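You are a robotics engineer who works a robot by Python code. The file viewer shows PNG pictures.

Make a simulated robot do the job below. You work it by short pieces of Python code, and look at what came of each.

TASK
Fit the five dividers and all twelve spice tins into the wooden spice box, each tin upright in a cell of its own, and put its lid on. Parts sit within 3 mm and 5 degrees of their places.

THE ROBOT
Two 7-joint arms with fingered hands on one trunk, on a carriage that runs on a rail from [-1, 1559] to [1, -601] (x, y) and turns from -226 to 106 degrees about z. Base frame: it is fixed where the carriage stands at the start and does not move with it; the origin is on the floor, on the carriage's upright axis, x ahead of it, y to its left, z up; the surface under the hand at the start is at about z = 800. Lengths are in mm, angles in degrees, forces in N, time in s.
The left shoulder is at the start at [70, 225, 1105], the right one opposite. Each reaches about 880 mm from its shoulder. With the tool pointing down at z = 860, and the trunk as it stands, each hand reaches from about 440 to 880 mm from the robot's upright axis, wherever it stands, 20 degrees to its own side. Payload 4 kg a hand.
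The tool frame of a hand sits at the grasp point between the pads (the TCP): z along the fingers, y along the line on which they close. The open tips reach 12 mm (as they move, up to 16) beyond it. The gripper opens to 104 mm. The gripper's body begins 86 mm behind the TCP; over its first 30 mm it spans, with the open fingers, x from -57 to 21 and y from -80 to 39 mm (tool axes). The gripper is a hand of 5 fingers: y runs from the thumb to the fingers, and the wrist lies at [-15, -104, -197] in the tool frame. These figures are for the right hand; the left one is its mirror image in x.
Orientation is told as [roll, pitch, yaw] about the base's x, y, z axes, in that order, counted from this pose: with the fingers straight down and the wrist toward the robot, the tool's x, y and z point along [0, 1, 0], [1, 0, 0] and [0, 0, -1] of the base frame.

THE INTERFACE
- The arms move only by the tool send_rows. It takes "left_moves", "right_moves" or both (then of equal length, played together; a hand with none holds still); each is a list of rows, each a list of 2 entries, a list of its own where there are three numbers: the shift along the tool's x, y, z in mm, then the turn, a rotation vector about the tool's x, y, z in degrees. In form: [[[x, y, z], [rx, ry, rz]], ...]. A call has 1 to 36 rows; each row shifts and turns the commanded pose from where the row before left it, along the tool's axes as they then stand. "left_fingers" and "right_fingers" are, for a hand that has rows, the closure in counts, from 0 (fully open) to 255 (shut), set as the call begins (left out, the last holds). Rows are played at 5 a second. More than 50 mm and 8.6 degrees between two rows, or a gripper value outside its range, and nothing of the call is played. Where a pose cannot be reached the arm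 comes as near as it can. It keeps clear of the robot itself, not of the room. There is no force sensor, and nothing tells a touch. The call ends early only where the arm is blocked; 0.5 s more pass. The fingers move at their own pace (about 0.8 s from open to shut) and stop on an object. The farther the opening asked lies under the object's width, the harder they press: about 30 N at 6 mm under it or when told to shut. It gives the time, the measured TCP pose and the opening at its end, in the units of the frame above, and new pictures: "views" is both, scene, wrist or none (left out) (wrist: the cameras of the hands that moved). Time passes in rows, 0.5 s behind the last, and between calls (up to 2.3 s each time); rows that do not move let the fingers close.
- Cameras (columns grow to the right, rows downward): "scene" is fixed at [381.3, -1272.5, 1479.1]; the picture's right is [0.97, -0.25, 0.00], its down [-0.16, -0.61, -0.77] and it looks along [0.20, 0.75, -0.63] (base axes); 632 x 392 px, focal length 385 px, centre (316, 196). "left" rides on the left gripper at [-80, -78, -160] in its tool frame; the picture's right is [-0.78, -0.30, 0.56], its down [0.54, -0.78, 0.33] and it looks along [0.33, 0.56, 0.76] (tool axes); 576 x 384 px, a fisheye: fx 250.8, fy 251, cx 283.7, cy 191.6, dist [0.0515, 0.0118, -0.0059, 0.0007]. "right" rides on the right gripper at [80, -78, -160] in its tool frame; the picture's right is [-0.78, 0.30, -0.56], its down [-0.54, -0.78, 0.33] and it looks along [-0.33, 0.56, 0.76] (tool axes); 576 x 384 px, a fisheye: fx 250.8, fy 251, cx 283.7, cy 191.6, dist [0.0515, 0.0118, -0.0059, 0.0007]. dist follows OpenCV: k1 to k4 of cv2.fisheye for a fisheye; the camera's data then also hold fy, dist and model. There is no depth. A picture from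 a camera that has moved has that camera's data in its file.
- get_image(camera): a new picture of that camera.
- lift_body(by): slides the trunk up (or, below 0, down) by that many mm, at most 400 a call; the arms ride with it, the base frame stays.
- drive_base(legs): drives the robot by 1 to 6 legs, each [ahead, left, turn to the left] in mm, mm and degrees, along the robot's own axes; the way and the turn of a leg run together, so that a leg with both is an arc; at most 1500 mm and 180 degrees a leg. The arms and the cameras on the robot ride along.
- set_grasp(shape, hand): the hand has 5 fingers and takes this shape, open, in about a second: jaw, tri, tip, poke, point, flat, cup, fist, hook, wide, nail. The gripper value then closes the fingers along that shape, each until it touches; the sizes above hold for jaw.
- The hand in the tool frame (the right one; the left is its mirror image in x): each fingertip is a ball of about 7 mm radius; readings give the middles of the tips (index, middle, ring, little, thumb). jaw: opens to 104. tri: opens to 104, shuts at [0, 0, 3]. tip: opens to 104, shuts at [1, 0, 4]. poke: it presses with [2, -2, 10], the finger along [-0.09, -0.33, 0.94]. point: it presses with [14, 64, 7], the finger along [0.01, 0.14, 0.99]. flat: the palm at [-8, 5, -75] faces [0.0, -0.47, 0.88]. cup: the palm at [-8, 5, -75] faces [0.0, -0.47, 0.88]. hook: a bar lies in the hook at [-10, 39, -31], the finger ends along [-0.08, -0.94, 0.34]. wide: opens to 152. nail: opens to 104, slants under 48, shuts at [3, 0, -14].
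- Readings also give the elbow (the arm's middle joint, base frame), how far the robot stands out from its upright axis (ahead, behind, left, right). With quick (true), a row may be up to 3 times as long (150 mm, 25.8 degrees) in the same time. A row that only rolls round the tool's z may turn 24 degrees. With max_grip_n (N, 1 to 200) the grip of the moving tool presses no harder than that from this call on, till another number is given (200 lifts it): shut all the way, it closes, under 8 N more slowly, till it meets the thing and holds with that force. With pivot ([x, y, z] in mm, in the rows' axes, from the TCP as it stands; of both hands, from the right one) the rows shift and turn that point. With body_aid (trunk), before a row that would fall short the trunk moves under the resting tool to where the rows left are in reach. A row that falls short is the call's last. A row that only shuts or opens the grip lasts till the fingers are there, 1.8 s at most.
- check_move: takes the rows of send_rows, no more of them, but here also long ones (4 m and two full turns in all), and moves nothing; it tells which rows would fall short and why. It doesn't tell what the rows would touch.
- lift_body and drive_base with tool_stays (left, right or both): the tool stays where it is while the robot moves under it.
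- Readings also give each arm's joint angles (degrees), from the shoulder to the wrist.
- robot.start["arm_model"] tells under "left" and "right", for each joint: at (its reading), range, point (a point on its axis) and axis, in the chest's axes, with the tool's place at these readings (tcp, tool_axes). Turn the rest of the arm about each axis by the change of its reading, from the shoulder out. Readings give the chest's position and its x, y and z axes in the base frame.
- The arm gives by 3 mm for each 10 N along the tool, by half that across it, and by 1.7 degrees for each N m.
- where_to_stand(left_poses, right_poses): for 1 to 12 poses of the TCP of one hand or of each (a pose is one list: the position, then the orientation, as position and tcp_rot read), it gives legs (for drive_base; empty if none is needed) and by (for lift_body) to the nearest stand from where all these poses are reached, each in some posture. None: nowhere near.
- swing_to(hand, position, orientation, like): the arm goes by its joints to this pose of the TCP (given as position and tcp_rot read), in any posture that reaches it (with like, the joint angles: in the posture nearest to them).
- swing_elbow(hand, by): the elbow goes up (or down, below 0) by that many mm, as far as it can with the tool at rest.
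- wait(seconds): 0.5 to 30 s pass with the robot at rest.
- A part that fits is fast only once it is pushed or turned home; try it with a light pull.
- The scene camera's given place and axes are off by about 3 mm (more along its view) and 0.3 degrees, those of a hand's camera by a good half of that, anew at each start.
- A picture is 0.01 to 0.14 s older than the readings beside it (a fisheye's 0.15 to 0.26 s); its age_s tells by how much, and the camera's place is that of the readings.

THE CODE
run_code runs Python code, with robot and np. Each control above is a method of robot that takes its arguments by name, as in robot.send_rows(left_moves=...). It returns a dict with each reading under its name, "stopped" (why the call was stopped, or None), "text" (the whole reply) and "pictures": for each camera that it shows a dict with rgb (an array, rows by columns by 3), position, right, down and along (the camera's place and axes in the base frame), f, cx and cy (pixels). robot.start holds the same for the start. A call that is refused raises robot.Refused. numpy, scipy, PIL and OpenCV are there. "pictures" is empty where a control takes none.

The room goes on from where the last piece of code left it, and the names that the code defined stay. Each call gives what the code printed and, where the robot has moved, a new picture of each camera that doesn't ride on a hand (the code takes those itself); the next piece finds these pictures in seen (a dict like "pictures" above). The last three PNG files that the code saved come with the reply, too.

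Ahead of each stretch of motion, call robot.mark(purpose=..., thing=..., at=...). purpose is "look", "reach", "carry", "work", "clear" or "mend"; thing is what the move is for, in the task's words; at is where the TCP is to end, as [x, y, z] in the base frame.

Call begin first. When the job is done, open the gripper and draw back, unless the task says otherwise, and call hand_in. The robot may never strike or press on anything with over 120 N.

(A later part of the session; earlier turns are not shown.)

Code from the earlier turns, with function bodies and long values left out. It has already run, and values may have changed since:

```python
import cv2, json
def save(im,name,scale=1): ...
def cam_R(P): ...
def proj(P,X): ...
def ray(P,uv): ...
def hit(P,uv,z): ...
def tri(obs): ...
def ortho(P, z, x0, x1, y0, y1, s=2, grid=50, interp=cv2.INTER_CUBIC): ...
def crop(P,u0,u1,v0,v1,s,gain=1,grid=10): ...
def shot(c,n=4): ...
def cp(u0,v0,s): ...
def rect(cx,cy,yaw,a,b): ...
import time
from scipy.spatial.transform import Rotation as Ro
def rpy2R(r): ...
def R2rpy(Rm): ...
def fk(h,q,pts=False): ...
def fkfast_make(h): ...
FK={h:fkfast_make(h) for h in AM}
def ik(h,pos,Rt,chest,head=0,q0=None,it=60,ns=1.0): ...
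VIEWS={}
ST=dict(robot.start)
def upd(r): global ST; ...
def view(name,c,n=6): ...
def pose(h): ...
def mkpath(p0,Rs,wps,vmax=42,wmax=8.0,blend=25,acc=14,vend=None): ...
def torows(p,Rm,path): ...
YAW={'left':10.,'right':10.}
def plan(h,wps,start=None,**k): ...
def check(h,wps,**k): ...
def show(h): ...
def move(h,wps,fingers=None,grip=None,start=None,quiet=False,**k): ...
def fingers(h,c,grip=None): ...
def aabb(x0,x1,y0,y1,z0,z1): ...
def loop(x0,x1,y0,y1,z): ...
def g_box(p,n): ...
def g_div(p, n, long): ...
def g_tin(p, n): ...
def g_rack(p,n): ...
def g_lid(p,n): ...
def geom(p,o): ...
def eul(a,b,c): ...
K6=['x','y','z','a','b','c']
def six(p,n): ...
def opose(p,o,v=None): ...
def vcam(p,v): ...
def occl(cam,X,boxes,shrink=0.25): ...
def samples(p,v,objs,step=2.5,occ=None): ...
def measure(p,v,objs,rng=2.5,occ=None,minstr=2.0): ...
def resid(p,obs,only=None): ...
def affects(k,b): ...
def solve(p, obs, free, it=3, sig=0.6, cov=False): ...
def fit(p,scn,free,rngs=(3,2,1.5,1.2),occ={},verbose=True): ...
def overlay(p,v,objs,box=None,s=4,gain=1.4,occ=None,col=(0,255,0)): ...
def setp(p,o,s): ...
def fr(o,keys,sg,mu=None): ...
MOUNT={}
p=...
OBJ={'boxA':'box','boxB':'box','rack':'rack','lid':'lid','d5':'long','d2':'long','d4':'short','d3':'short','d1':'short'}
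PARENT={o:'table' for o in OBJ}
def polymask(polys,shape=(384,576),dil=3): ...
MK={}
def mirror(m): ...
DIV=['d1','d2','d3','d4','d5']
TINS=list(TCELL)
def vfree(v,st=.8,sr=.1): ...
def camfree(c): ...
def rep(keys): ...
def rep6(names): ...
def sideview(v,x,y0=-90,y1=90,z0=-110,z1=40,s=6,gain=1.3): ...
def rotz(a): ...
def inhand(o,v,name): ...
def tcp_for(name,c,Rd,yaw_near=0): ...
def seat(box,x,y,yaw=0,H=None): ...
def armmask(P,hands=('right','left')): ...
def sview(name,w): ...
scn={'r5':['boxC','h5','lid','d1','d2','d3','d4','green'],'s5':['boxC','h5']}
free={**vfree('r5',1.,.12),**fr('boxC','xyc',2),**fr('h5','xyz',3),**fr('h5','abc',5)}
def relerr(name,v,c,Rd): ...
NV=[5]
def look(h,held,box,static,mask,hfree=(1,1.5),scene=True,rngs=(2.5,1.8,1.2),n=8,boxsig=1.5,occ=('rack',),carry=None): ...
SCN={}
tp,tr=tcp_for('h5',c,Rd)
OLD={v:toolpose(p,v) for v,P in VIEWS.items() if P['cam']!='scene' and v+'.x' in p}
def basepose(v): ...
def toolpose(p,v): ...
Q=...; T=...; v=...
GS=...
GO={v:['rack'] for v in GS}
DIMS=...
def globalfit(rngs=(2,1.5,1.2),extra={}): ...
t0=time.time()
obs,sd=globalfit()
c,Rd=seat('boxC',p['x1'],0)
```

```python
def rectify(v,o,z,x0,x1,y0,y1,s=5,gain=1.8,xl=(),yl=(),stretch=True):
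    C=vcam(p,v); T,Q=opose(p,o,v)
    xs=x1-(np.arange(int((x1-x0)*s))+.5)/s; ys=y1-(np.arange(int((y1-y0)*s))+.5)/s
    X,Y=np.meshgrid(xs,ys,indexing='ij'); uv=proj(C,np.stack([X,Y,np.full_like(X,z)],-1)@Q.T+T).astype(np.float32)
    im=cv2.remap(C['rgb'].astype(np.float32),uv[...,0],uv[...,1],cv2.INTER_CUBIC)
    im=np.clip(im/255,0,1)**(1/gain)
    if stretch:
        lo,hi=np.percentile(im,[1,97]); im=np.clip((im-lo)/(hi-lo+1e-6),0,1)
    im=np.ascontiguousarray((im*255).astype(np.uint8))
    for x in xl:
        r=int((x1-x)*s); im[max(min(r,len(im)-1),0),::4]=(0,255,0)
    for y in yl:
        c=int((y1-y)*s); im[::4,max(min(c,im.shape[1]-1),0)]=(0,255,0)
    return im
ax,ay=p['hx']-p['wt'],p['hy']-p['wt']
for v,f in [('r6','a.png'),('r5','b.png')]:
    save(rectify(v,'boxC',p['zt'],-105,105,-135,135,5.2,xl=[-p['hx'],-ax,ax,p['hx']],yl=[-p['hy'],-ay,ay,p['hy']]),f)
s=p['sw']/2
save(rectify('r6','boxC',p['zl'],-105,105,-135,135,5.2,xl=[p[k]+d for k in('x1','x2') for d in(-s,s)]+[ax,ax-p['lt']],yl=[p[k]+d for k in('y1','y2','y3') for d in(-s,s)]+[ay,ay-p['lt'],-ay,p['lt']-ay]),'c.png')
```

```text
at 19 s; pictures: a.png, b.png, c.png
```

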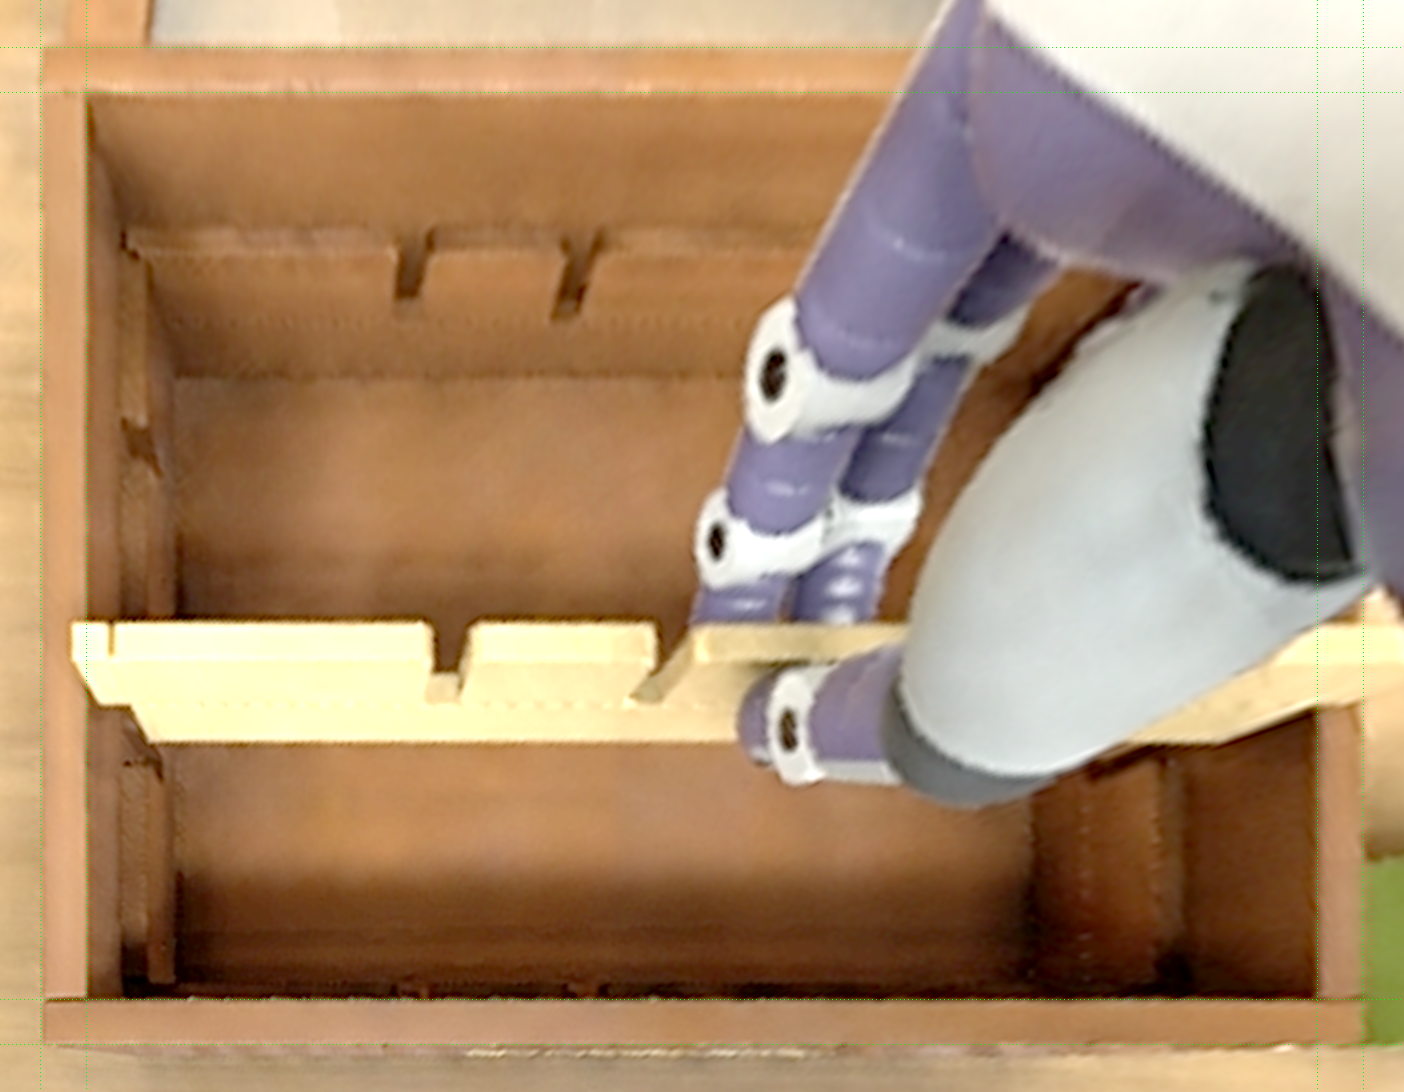

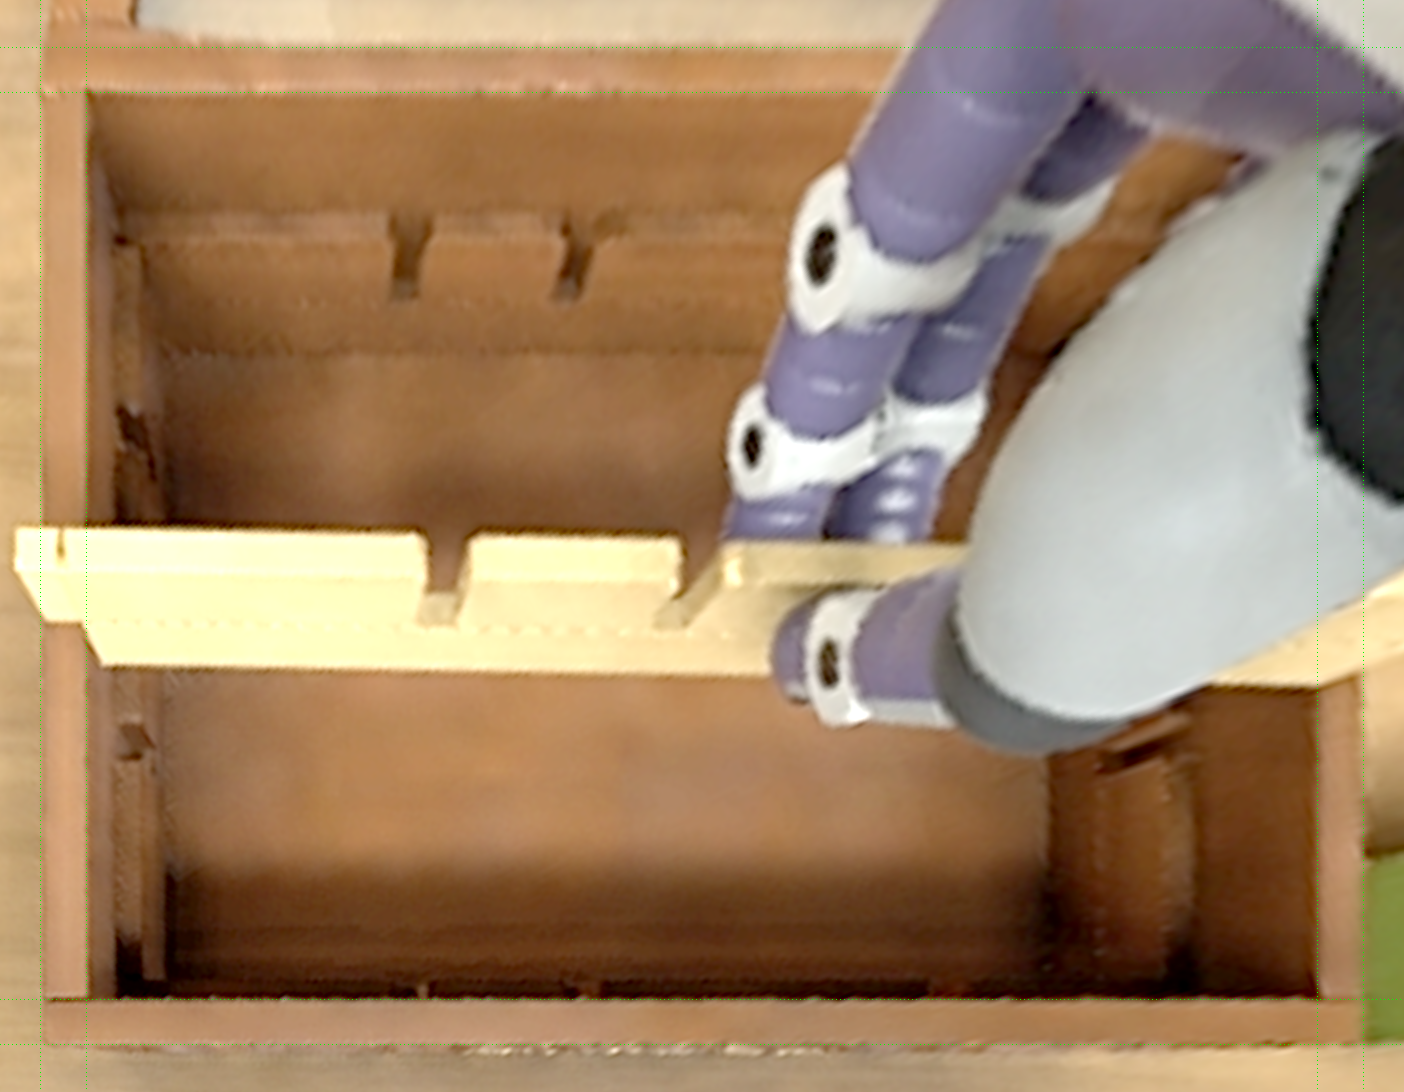

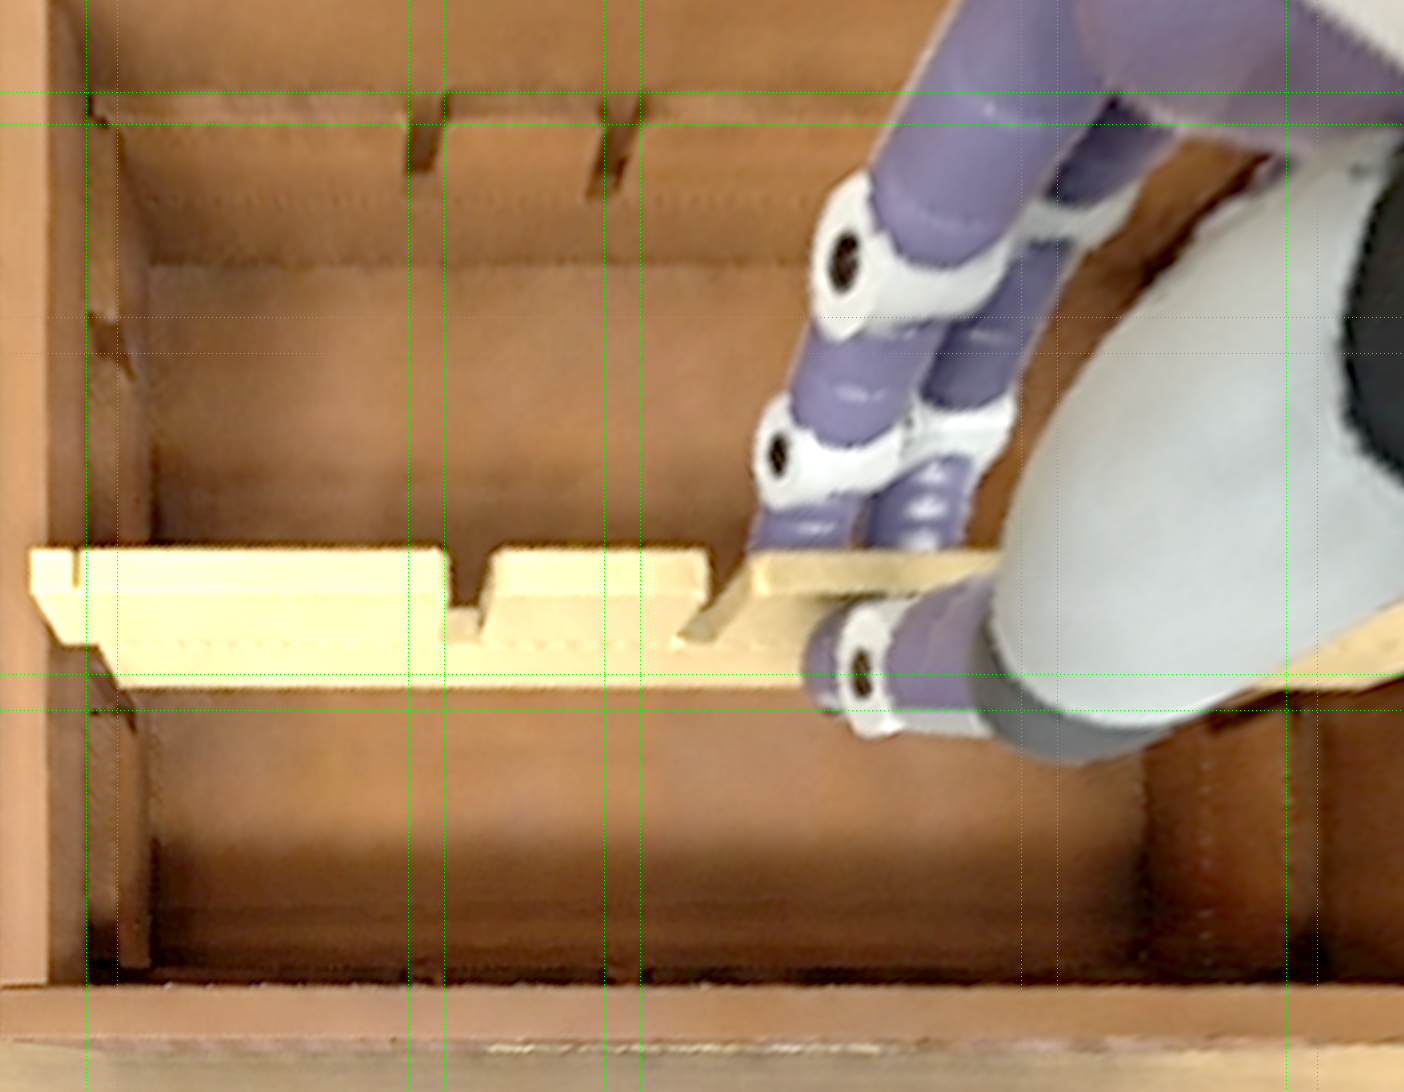

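```python
r=robot.get_image(camera='right'); print({k:v for k,v in r.items() if k!='pictures'}); print(r['pictures']['right']['position'],VIEWS['r6']['position'],r['pictures']['right']['age_s'])
def fit(p,scn,free,rngs=(3,2,1.5,1.2),occ={},verbose=True,reps=1):
    free={k:((p.get(k,0.) if v[0] is None else v[0]),v[1]) for k,v in free.items()}
    for rng in rngs:
        for j in range(reps):
            obs=[]; x0=np.array([p.get(k,0.) for k in free])
            for v,objs in scn.items(): obs+=measure(p,v,objs,rng,occ.get(v))
            m,n,sd=solve(p,obs,free,it=2 if reps==1 else 1)
            if np.abs(np.array([p[k] for k in free])-x0).max()<.05: break
    rr=resid(p,obs); sc={}
    for b,x in zip(obs,rr):
        if len(x): sc[b['v']+':'+b['o']]=(len(x),round(float(np.median(np.abs(x))),2))
    fit.score=sum((b['w']*np.exp(-.5*(x/.35)**2)).sum() for b,x in zip(obs,rr))
    if verbose: print('median res %.2f px, n=%d, score %.0f'%(m,n,fit.score), sc if len(sc)<9 else '')
    return obs,sd
P=view('r6b','right',8); P['mask']=MK['r_shut']; setp(p,'r6b',six(p,'r6'))
obs,sd=fit(p,{'r6b':['boxC','h5','green','d1','d2']},{**vfree('r6b',1.5,.15)},reps=4); T,Q=toolpose(p,'r6b'); print(T,R2rpy(Q),toolpose(p,'r6')[0])
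d=np.abs(P['rgb'].astype(int)-VIEWS['r6']['rgb'].astype(int)).max(2); save(np.clip(d*8,0,255).astype(np.uint8),'a.png',2)
```

```text
{'stopped': None, 'text': 'taken', 'taken': ''}
[ 458.8 -351.  1050.2] [ 458.8 -351.  1050.2] 0.178
median res 0.17 px, n=1463, score 909 {'r6b:boxC': (1052, 0.18), 'r6b:h5': (223, 0.11), 'r6b:green': (40, 0.35), 'r6b:d1': (51, 0.31), 'r6b:d2': (97, 0.1)}
[ 537.  -429.6  889.6] [-0.2  0.9  2.1] [ 537.  -429.6  889.5]
at 19 s; pictures: a.png
```

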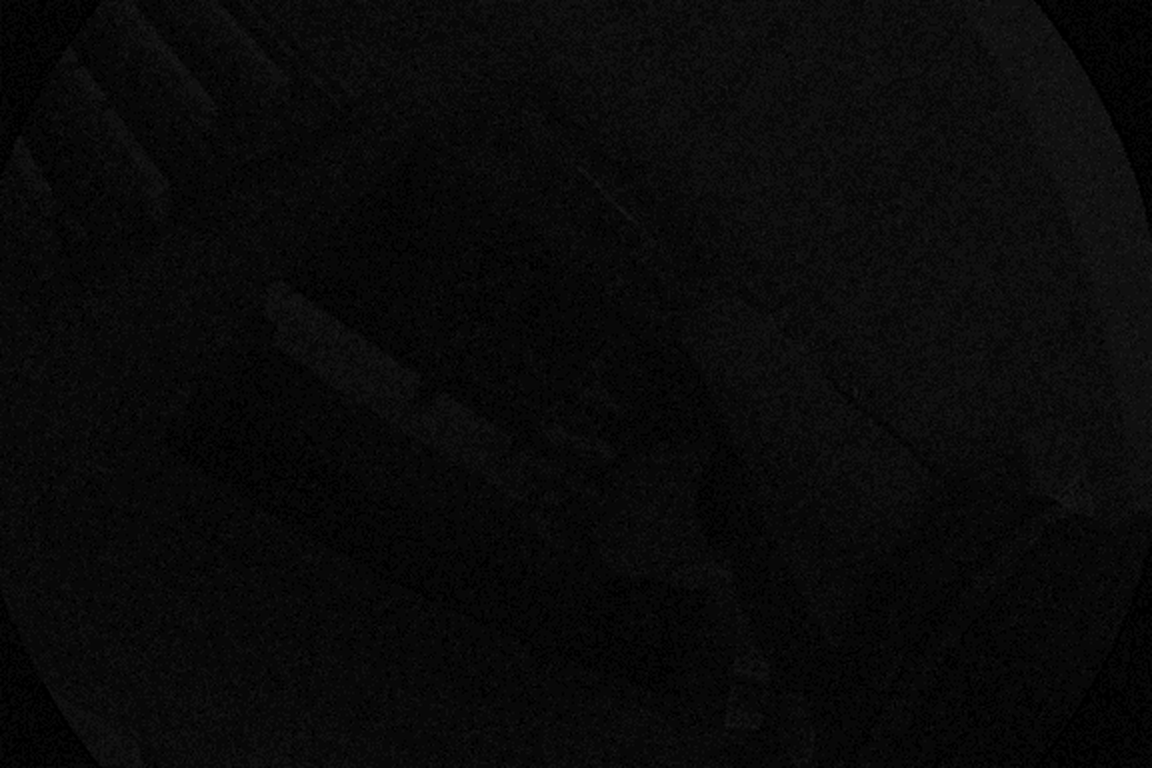

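```python
def move(h,wps,fingers=None,grip=None,start=None,quiet=False,pause=0,**k):
    rows=plan(h,wps,start=start,**k)+[[[0,0,0],[0,0,0]]]*pause
    for i in range(0,len(rows),36):
        a={h+'_moves':rows[i:i+36],'views':'none'}
        if fingers is not None: a[h+'_fingers']=int(fingers)
        if grip is not None: a['max_grip_n']=grip
        r=upd(robot.send_rows(**a))
        if r.get('stopped'): print(r['text']); break
    y=ST[h+'_tcp_rot'][2]; YAW[h]=y+360*np.round((wps[-1][1][2]-y)/360)
    if not quiet: show(h)
    return r
def look(h,held,box,static,mask,hfree=(1,1.5),scene=False,rngs=(3.5,2.5,1.8,1.2),n=8,boxsig=0.5,occ=('rack',),extra={}):
    NV[0]+=1; v='%s%d'%(h[0],NV[0]); P=view(v,h,n); P['mask']=MK[mask]
    objs=([box] if box else [])+([held] if held else [])+list(static); scn={v:objs}; oc={v:list(occ)}
    s='s%d'%NV[0]; sview(s,v)
    if scene: scn[s]=objs; oc[s]=list(occ)
    free={**vfree(v,1.5,.15),**extra}
    if box: free.update({**fr(box,'xy',boxsig),box+'.c':(None,boxsig/2)})
    if held: free.update({**fr(held,'xyz',hfree[0]),**fr(held,'abc',hfree[1])})
    obs,sd=fit(p,scn,free,rngs=rngs,occ=oc,reps=4); SCN[v]=scn
    rep6([v]+([box] if box else [])+([held] if held else [])); T,Q=toolpose(p,v); print(v,'tool',T,R2rpy(Q),' vs tcp',T-P['tcp'],' vs cam',T-P['Tc'])
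    return v
c,Rd=seat('boxC',p['x1'],0); tp,tr=tcp_for('h5',c,Rd); print(tp,tr)
r=move('right',[(tp+[0,0,49],tr,4),(tp+[0,0,38.5],tr,6)],start=toolpose(p,'r6b'),blend=0,pause=2)
v=look('right','h5','boxC',['green','d1','d2'],'r_shut')
c,Rd=seat('boxC',p['x1'],0); print(relerr('h5',v,c,Rd))
save(overlay(p,v,['boxC','h5'],(50,390,50,380),4),'a.png')
```

```text
[ 538.  -427.3  839.2] [-0.4  0.3  2.1]
t 20.0 right [536.8, -427.2, 877.4] [-0.5, 0.3, 2.1] open 2.5 q [20.6, 70.1, -50.2, 111.5, 26.8, -50.7, 62.9] chest [-1.0, -148.8, 1298.4]
median res 0.17 px, n=1488, score 910 {'r7:boxC': (1103, 0.19), 'r7:h5': (221, 0.11), 'r7:green': (36, 0.21), 'r7:d1': (37, 0.34), 'r7:d2': (91, 0.1)}
r7 [0.47, -1.03, -0.48, 0.12, 0.08, 0.01] 0
boxC [564.03, -420.6, 0.0, 0.0, 0.0, 1.18] 0
h5 [-1.73, 6.54, 7.03, -0.99, -0.18, -1.04] 0
r7 tool [ 537.7 -428.1  876.9] [-0.4  0.4  2.1]  vs tcp [ 0.9 -0.9 -0.5]  vs cam [-0.2 -1.3 -0.4]
(array([-0.2, -0.4, 37.4]), array([-1.4,  0.3, -0.1]))
at 20 s; pictures: scene, a.png
```

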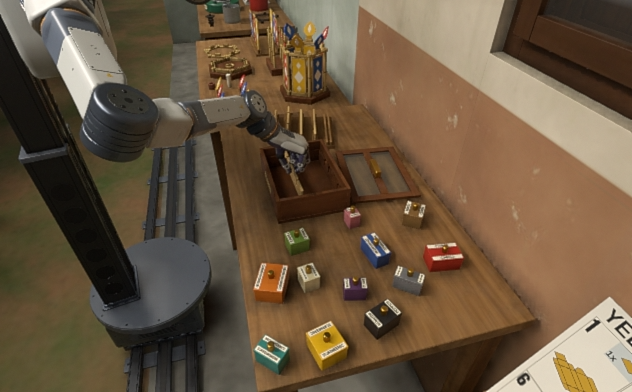

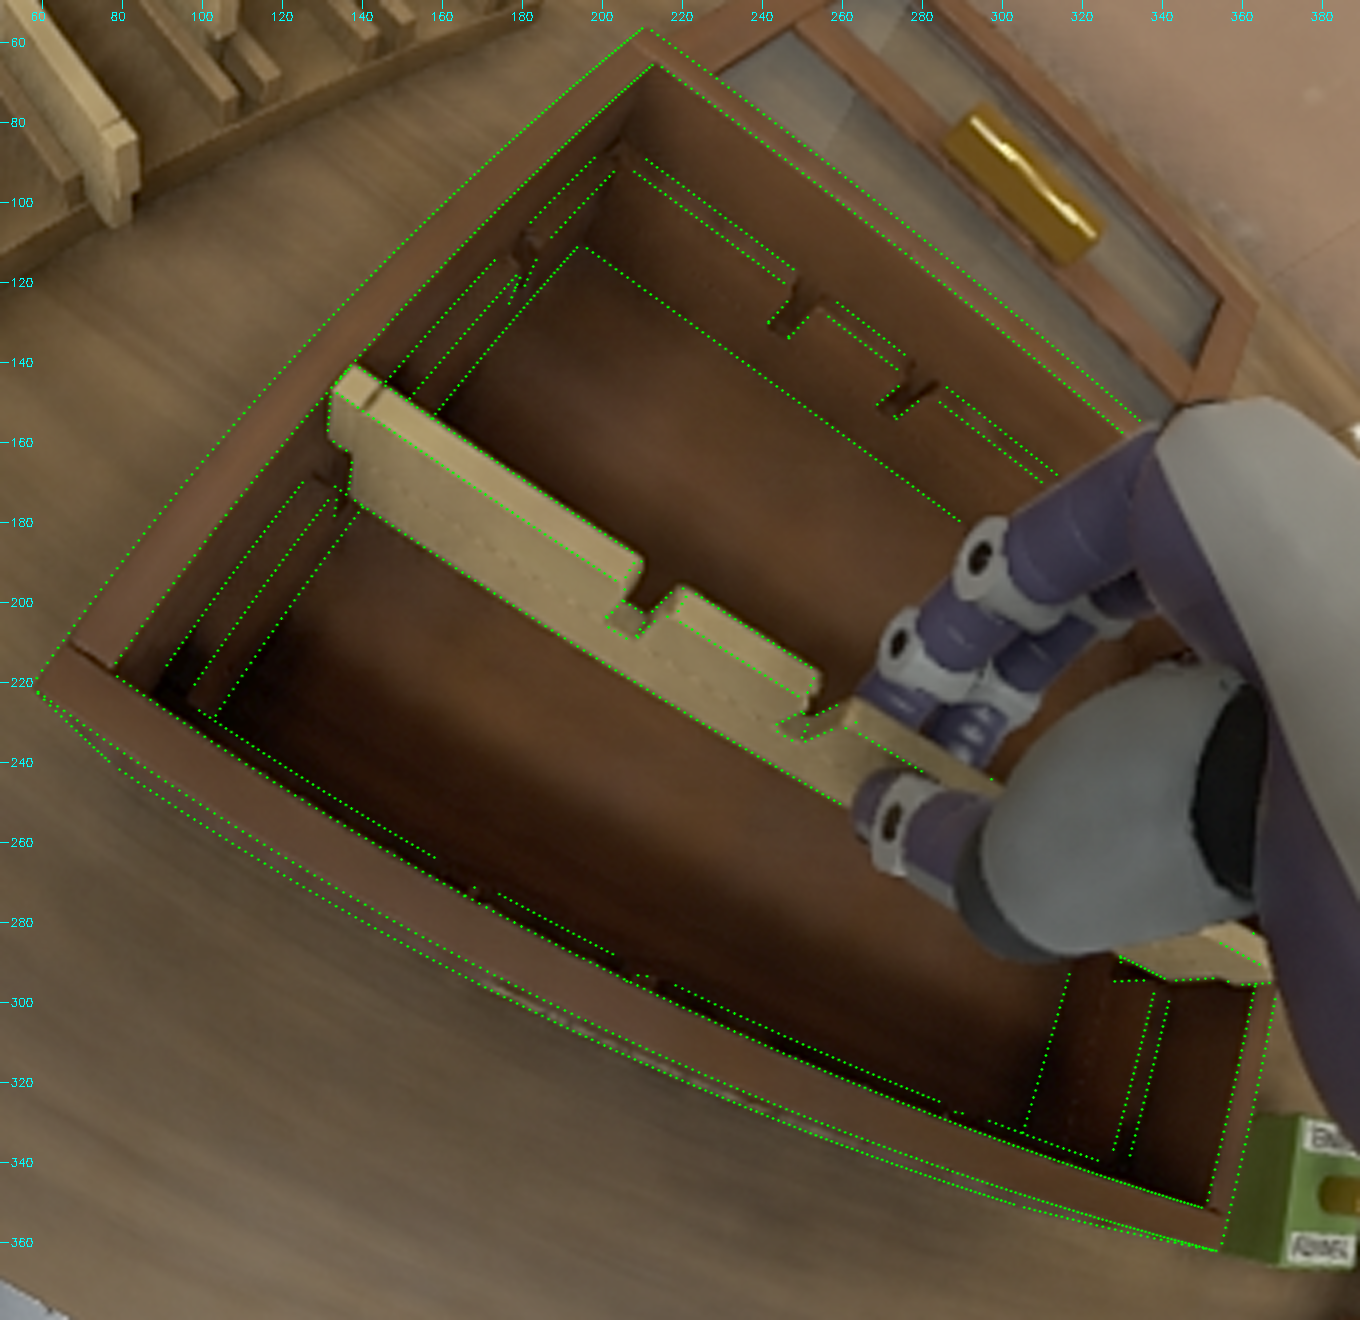

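```python
c,Rd=seat('boxC',p['x1'],0); tp,tr=tcp_for('h5',c+[0,.2,0],Rd); print(tp,tr)
r=move('right',[(tp+[0,0,37.5],tr,2),(tp+[0,0,36],tr,2),(tp+[0,0,11],tr,7)],start=toolpose(p,'r7'),blend=0,pause=2)
v=look('right','h5','boxC',['green','d1','d2'],'r_shut')
c,Rd=seat('boxC',p['x1'],0); print(relerr('h5',v,c,Rd))
save(overlay(p,v,['boxC','h5'],(40,400,30,380),3.8),'a.png')
```

```text
[ 537.9 -427.3  839.3] [1.  0.2 2.2]
t 22.3 right [536.8, -425.3, 851.2] [1.0, -0.2, 2.4] open 2.8 q [20.1, 68.4, -52.7, 107.8, 24.1, -46.1, 64.6] chest [-1.2, -149.0, 1298.8]
median res 0.19 px, n=1551, score 917 {'r8:boxC': (1186, 0.23), 'r8:h5': (228, 0.1), 'r8:green': (21, 0.17), 'r8:d1': (32, 0.38), 'r8:d2': (84, 0.09)}
r8 [0.33, -1.54, -0.66, 0.1, 0.21, 0.05] 0
boxC [563.86, -420.76, 0.0, 0.0, 0.0, 1.14] 0
h5 [-1.69, 5.72, 7.55, 2.54, 0.83, -1.41] 0
r8 tool [ 537.9 -426.9  850.9] [1.1 0.1 2.5]  vs tcp [ 1.1 -1.6 -0.3]  vs cam [-1.1 -1.4 -1.3]
(array([ 0.2, -0.1, 12.1]), array([ 3.6,  1. , -0.1]))
at 22 s; pictures: scene, a.png
```

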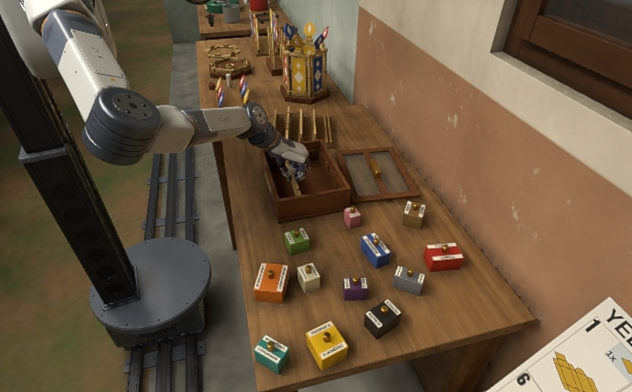

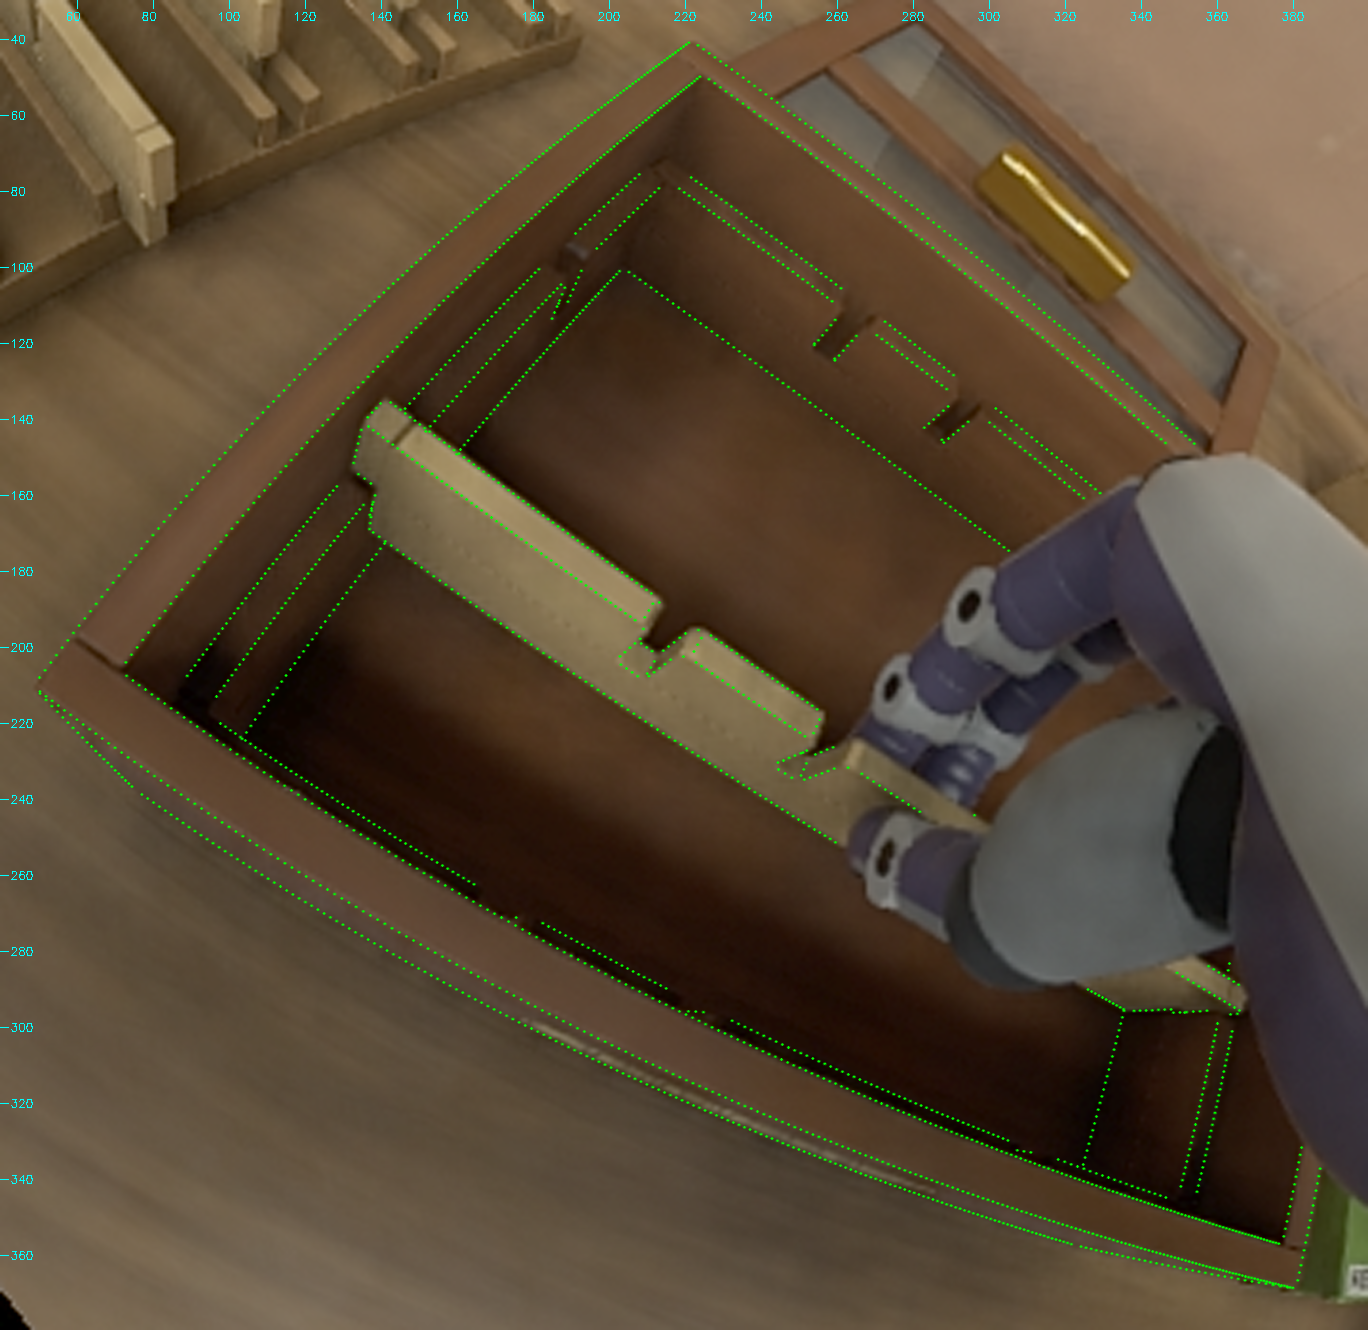

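```python
c,Rd=seat('boxC',p['x1'],0); tp,tr=tcp_for('h5',c+[-.2,-.4,0],Rd); print(tp,tr)
r=move('right',[(tp+[0,0,10],tr,2),(tp+[0,0,0],tr,4)],start=toolpose(p,'r8'),blend=0,pause=1)
v=look('right','h5','boxC',['green','d1','d2'],'r_shut',hfree=(1.5,3))
c,Rd=seat('boxC',p['x1'],0); print(relerr('h5',v,c,Rd))
save(overlay(p,v,['boxC','h5'],(40,400,30,380),3.8),'a.png')
```

```text
[ 537.6 -427.7  839.2] [-2.6 -0.8  2.6]
t 25.3 right [539.3, -426.7, 843.9] [-2.7, -1.1, 2.4] open 3.1 q [19.5, 66.3, -52.9, 107.5, 19.0, -49.3, 65.4] chest [-2.3, -149.2, 1299.0]
median res 0.23 px, n=1470, score 784 {'r9:boxC': (1194, 0.25), 'r9:h5': (166, 0.14), 'r9:green': (27, 0.33), 'r9:d1': (6, 0.65), 'r9:d2': (77, 0.09)}
r9 [-0.53, -0.42, -0.27, 0.12, -0.06, 0.05] 0
boxC [564.21, -420.59, 0.0, 0.0, 0.0, 1.18] 0
h5 [-4.1, 5.9, 5.76, 5.33, -6.82, -2.93] 0
r9 tool [ 538.8 -427.1  843.5] [-2.5 -1.1  2.5]  vs tcp [-0.5 -0.4 -0.4]  vs cam [-0.5 -0.5 -0. ]
(array([-1.8,  0.1,  2.4]), array([ 2.8, -8.1, -1.4]))
at 25 s; pictures: scene, a.png
```

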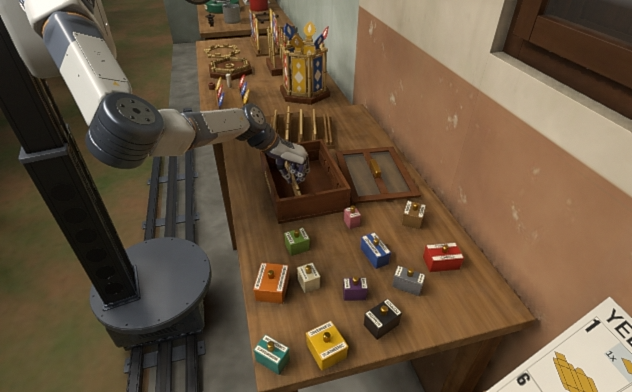

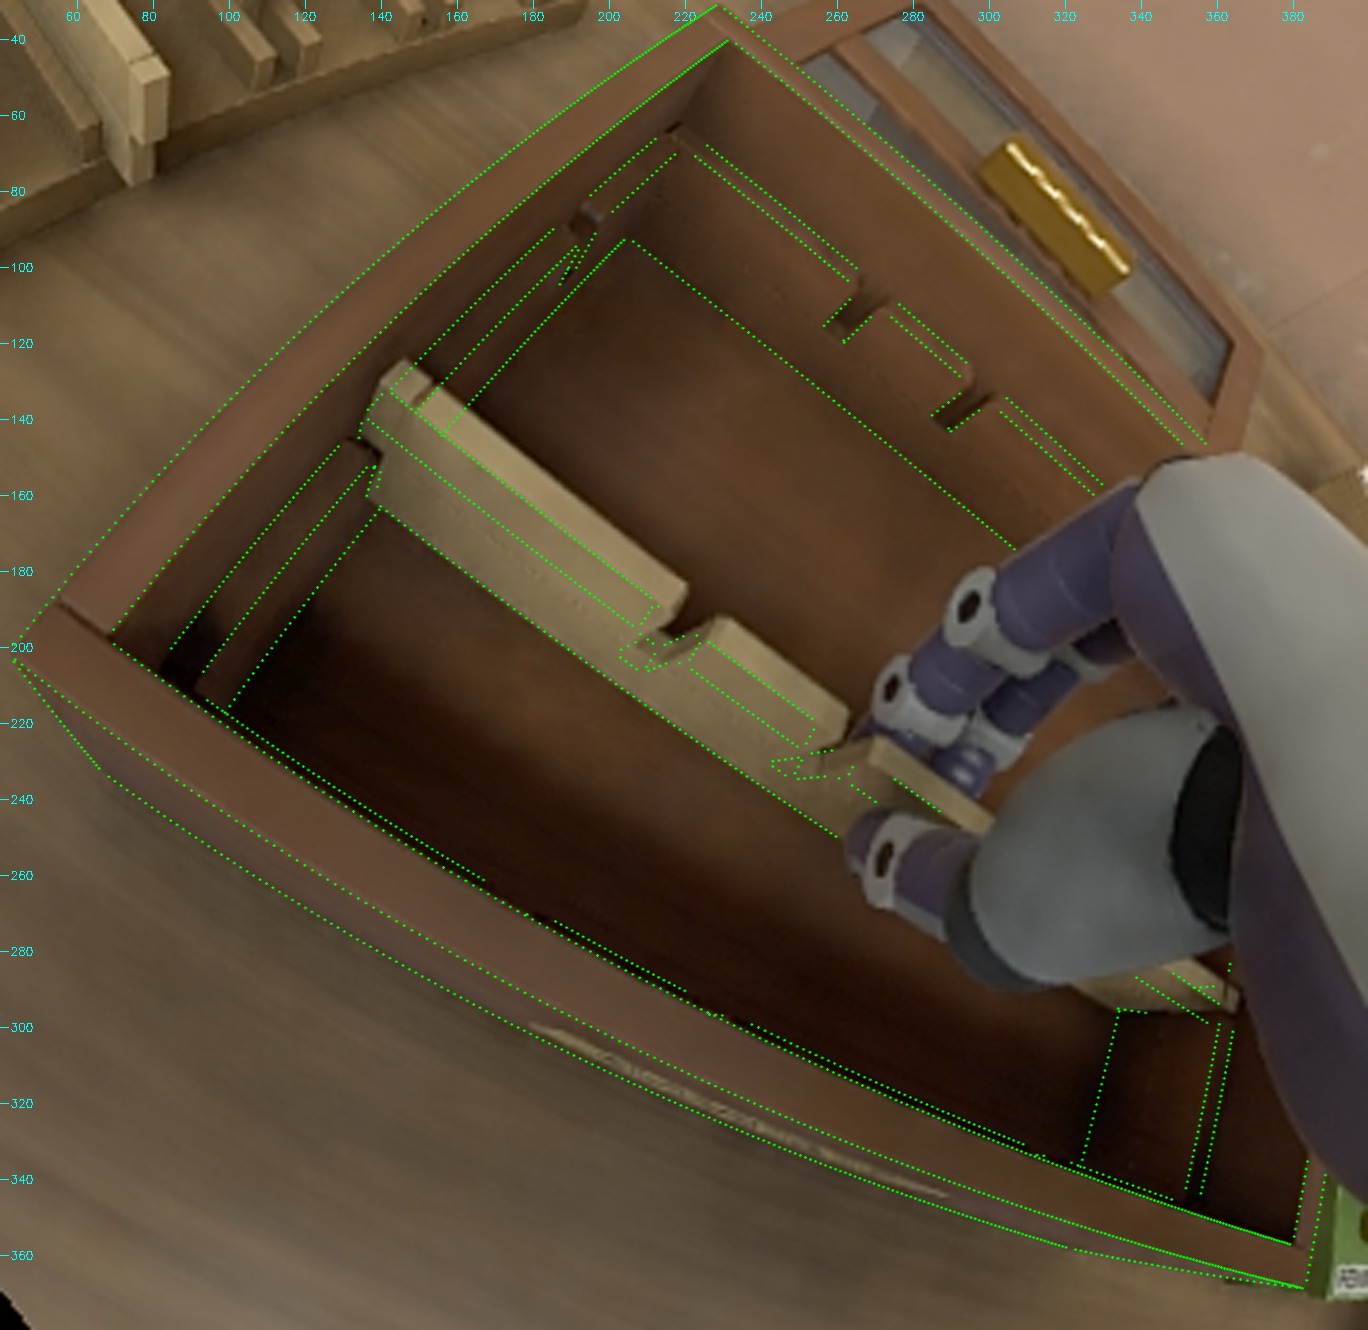

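```python
def multifit(v,o,starts,free,others=(),occ=(),scn=None,rngs=(3,2,1.4)):
    best=None
    for s in starts:
        setp(p,o,s); obs,sd=fit(p,scn or {v:[o]},free,rngs=rngs,occ={k:list(occ)+list(others) for k in (scn or [v])},verbose=False,reps=3)
        print(np.round(six(p,o),2).tolist(),round(fit.score))
        if best is None or fit.score>best[0]: best=(fit.score,six(p,o))
    setp(p,o,best[1])
multifit('r9','h5',[[-1.7,5,z,a,b,-1.4] for z in(8,12) for a in(5,8) for b in(0,4)],{**fr('h5','xyz',3),**fr('h5','abc',5)},others=['boxC'])
print(relerr('h5','r9',c,Rd))
save(overlay(p,'r9',['boxC','h5'],(110,300,100,280),7),'a.png'); save(crop(VIEWS['r9'],115,185,105,185,14,2.2),'b.png'); save(overlay(p,'s9',['boxC','h5'],(250,360,120,230),10),'c.png')
```

```text
[-3.12, 6.14, 9.4, 2.3, -4.61, -2.4] 51
[-3.03, 6.21, 9.21, 2.25, -4.57, -2.43] 52
[-1.85, 4.55, 13.15, 6.91, 1.69, -1.27] 201
[-1.85, 4.55, 13.14, 6.91, 1.69, -1.27] 201
[-1.88, 4.55, 13.2, 6.91, 1.68, -1.27] 201
[-1.88, 4.55, 13.19, 6.91, 1.68, -1.27] 201
[-1.88, 4.55, 13.19, 6.91, 1.67, -1.27] 201
[-1.88, 4.55, 13.19, 6.91, 1.68, -1.27] 201
(array([ 0.3, -0.9, 10. ]), array([ 4.4,  0.5, -0.1]))
at 25 s; pictures: a.png, b.png, c.png
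```

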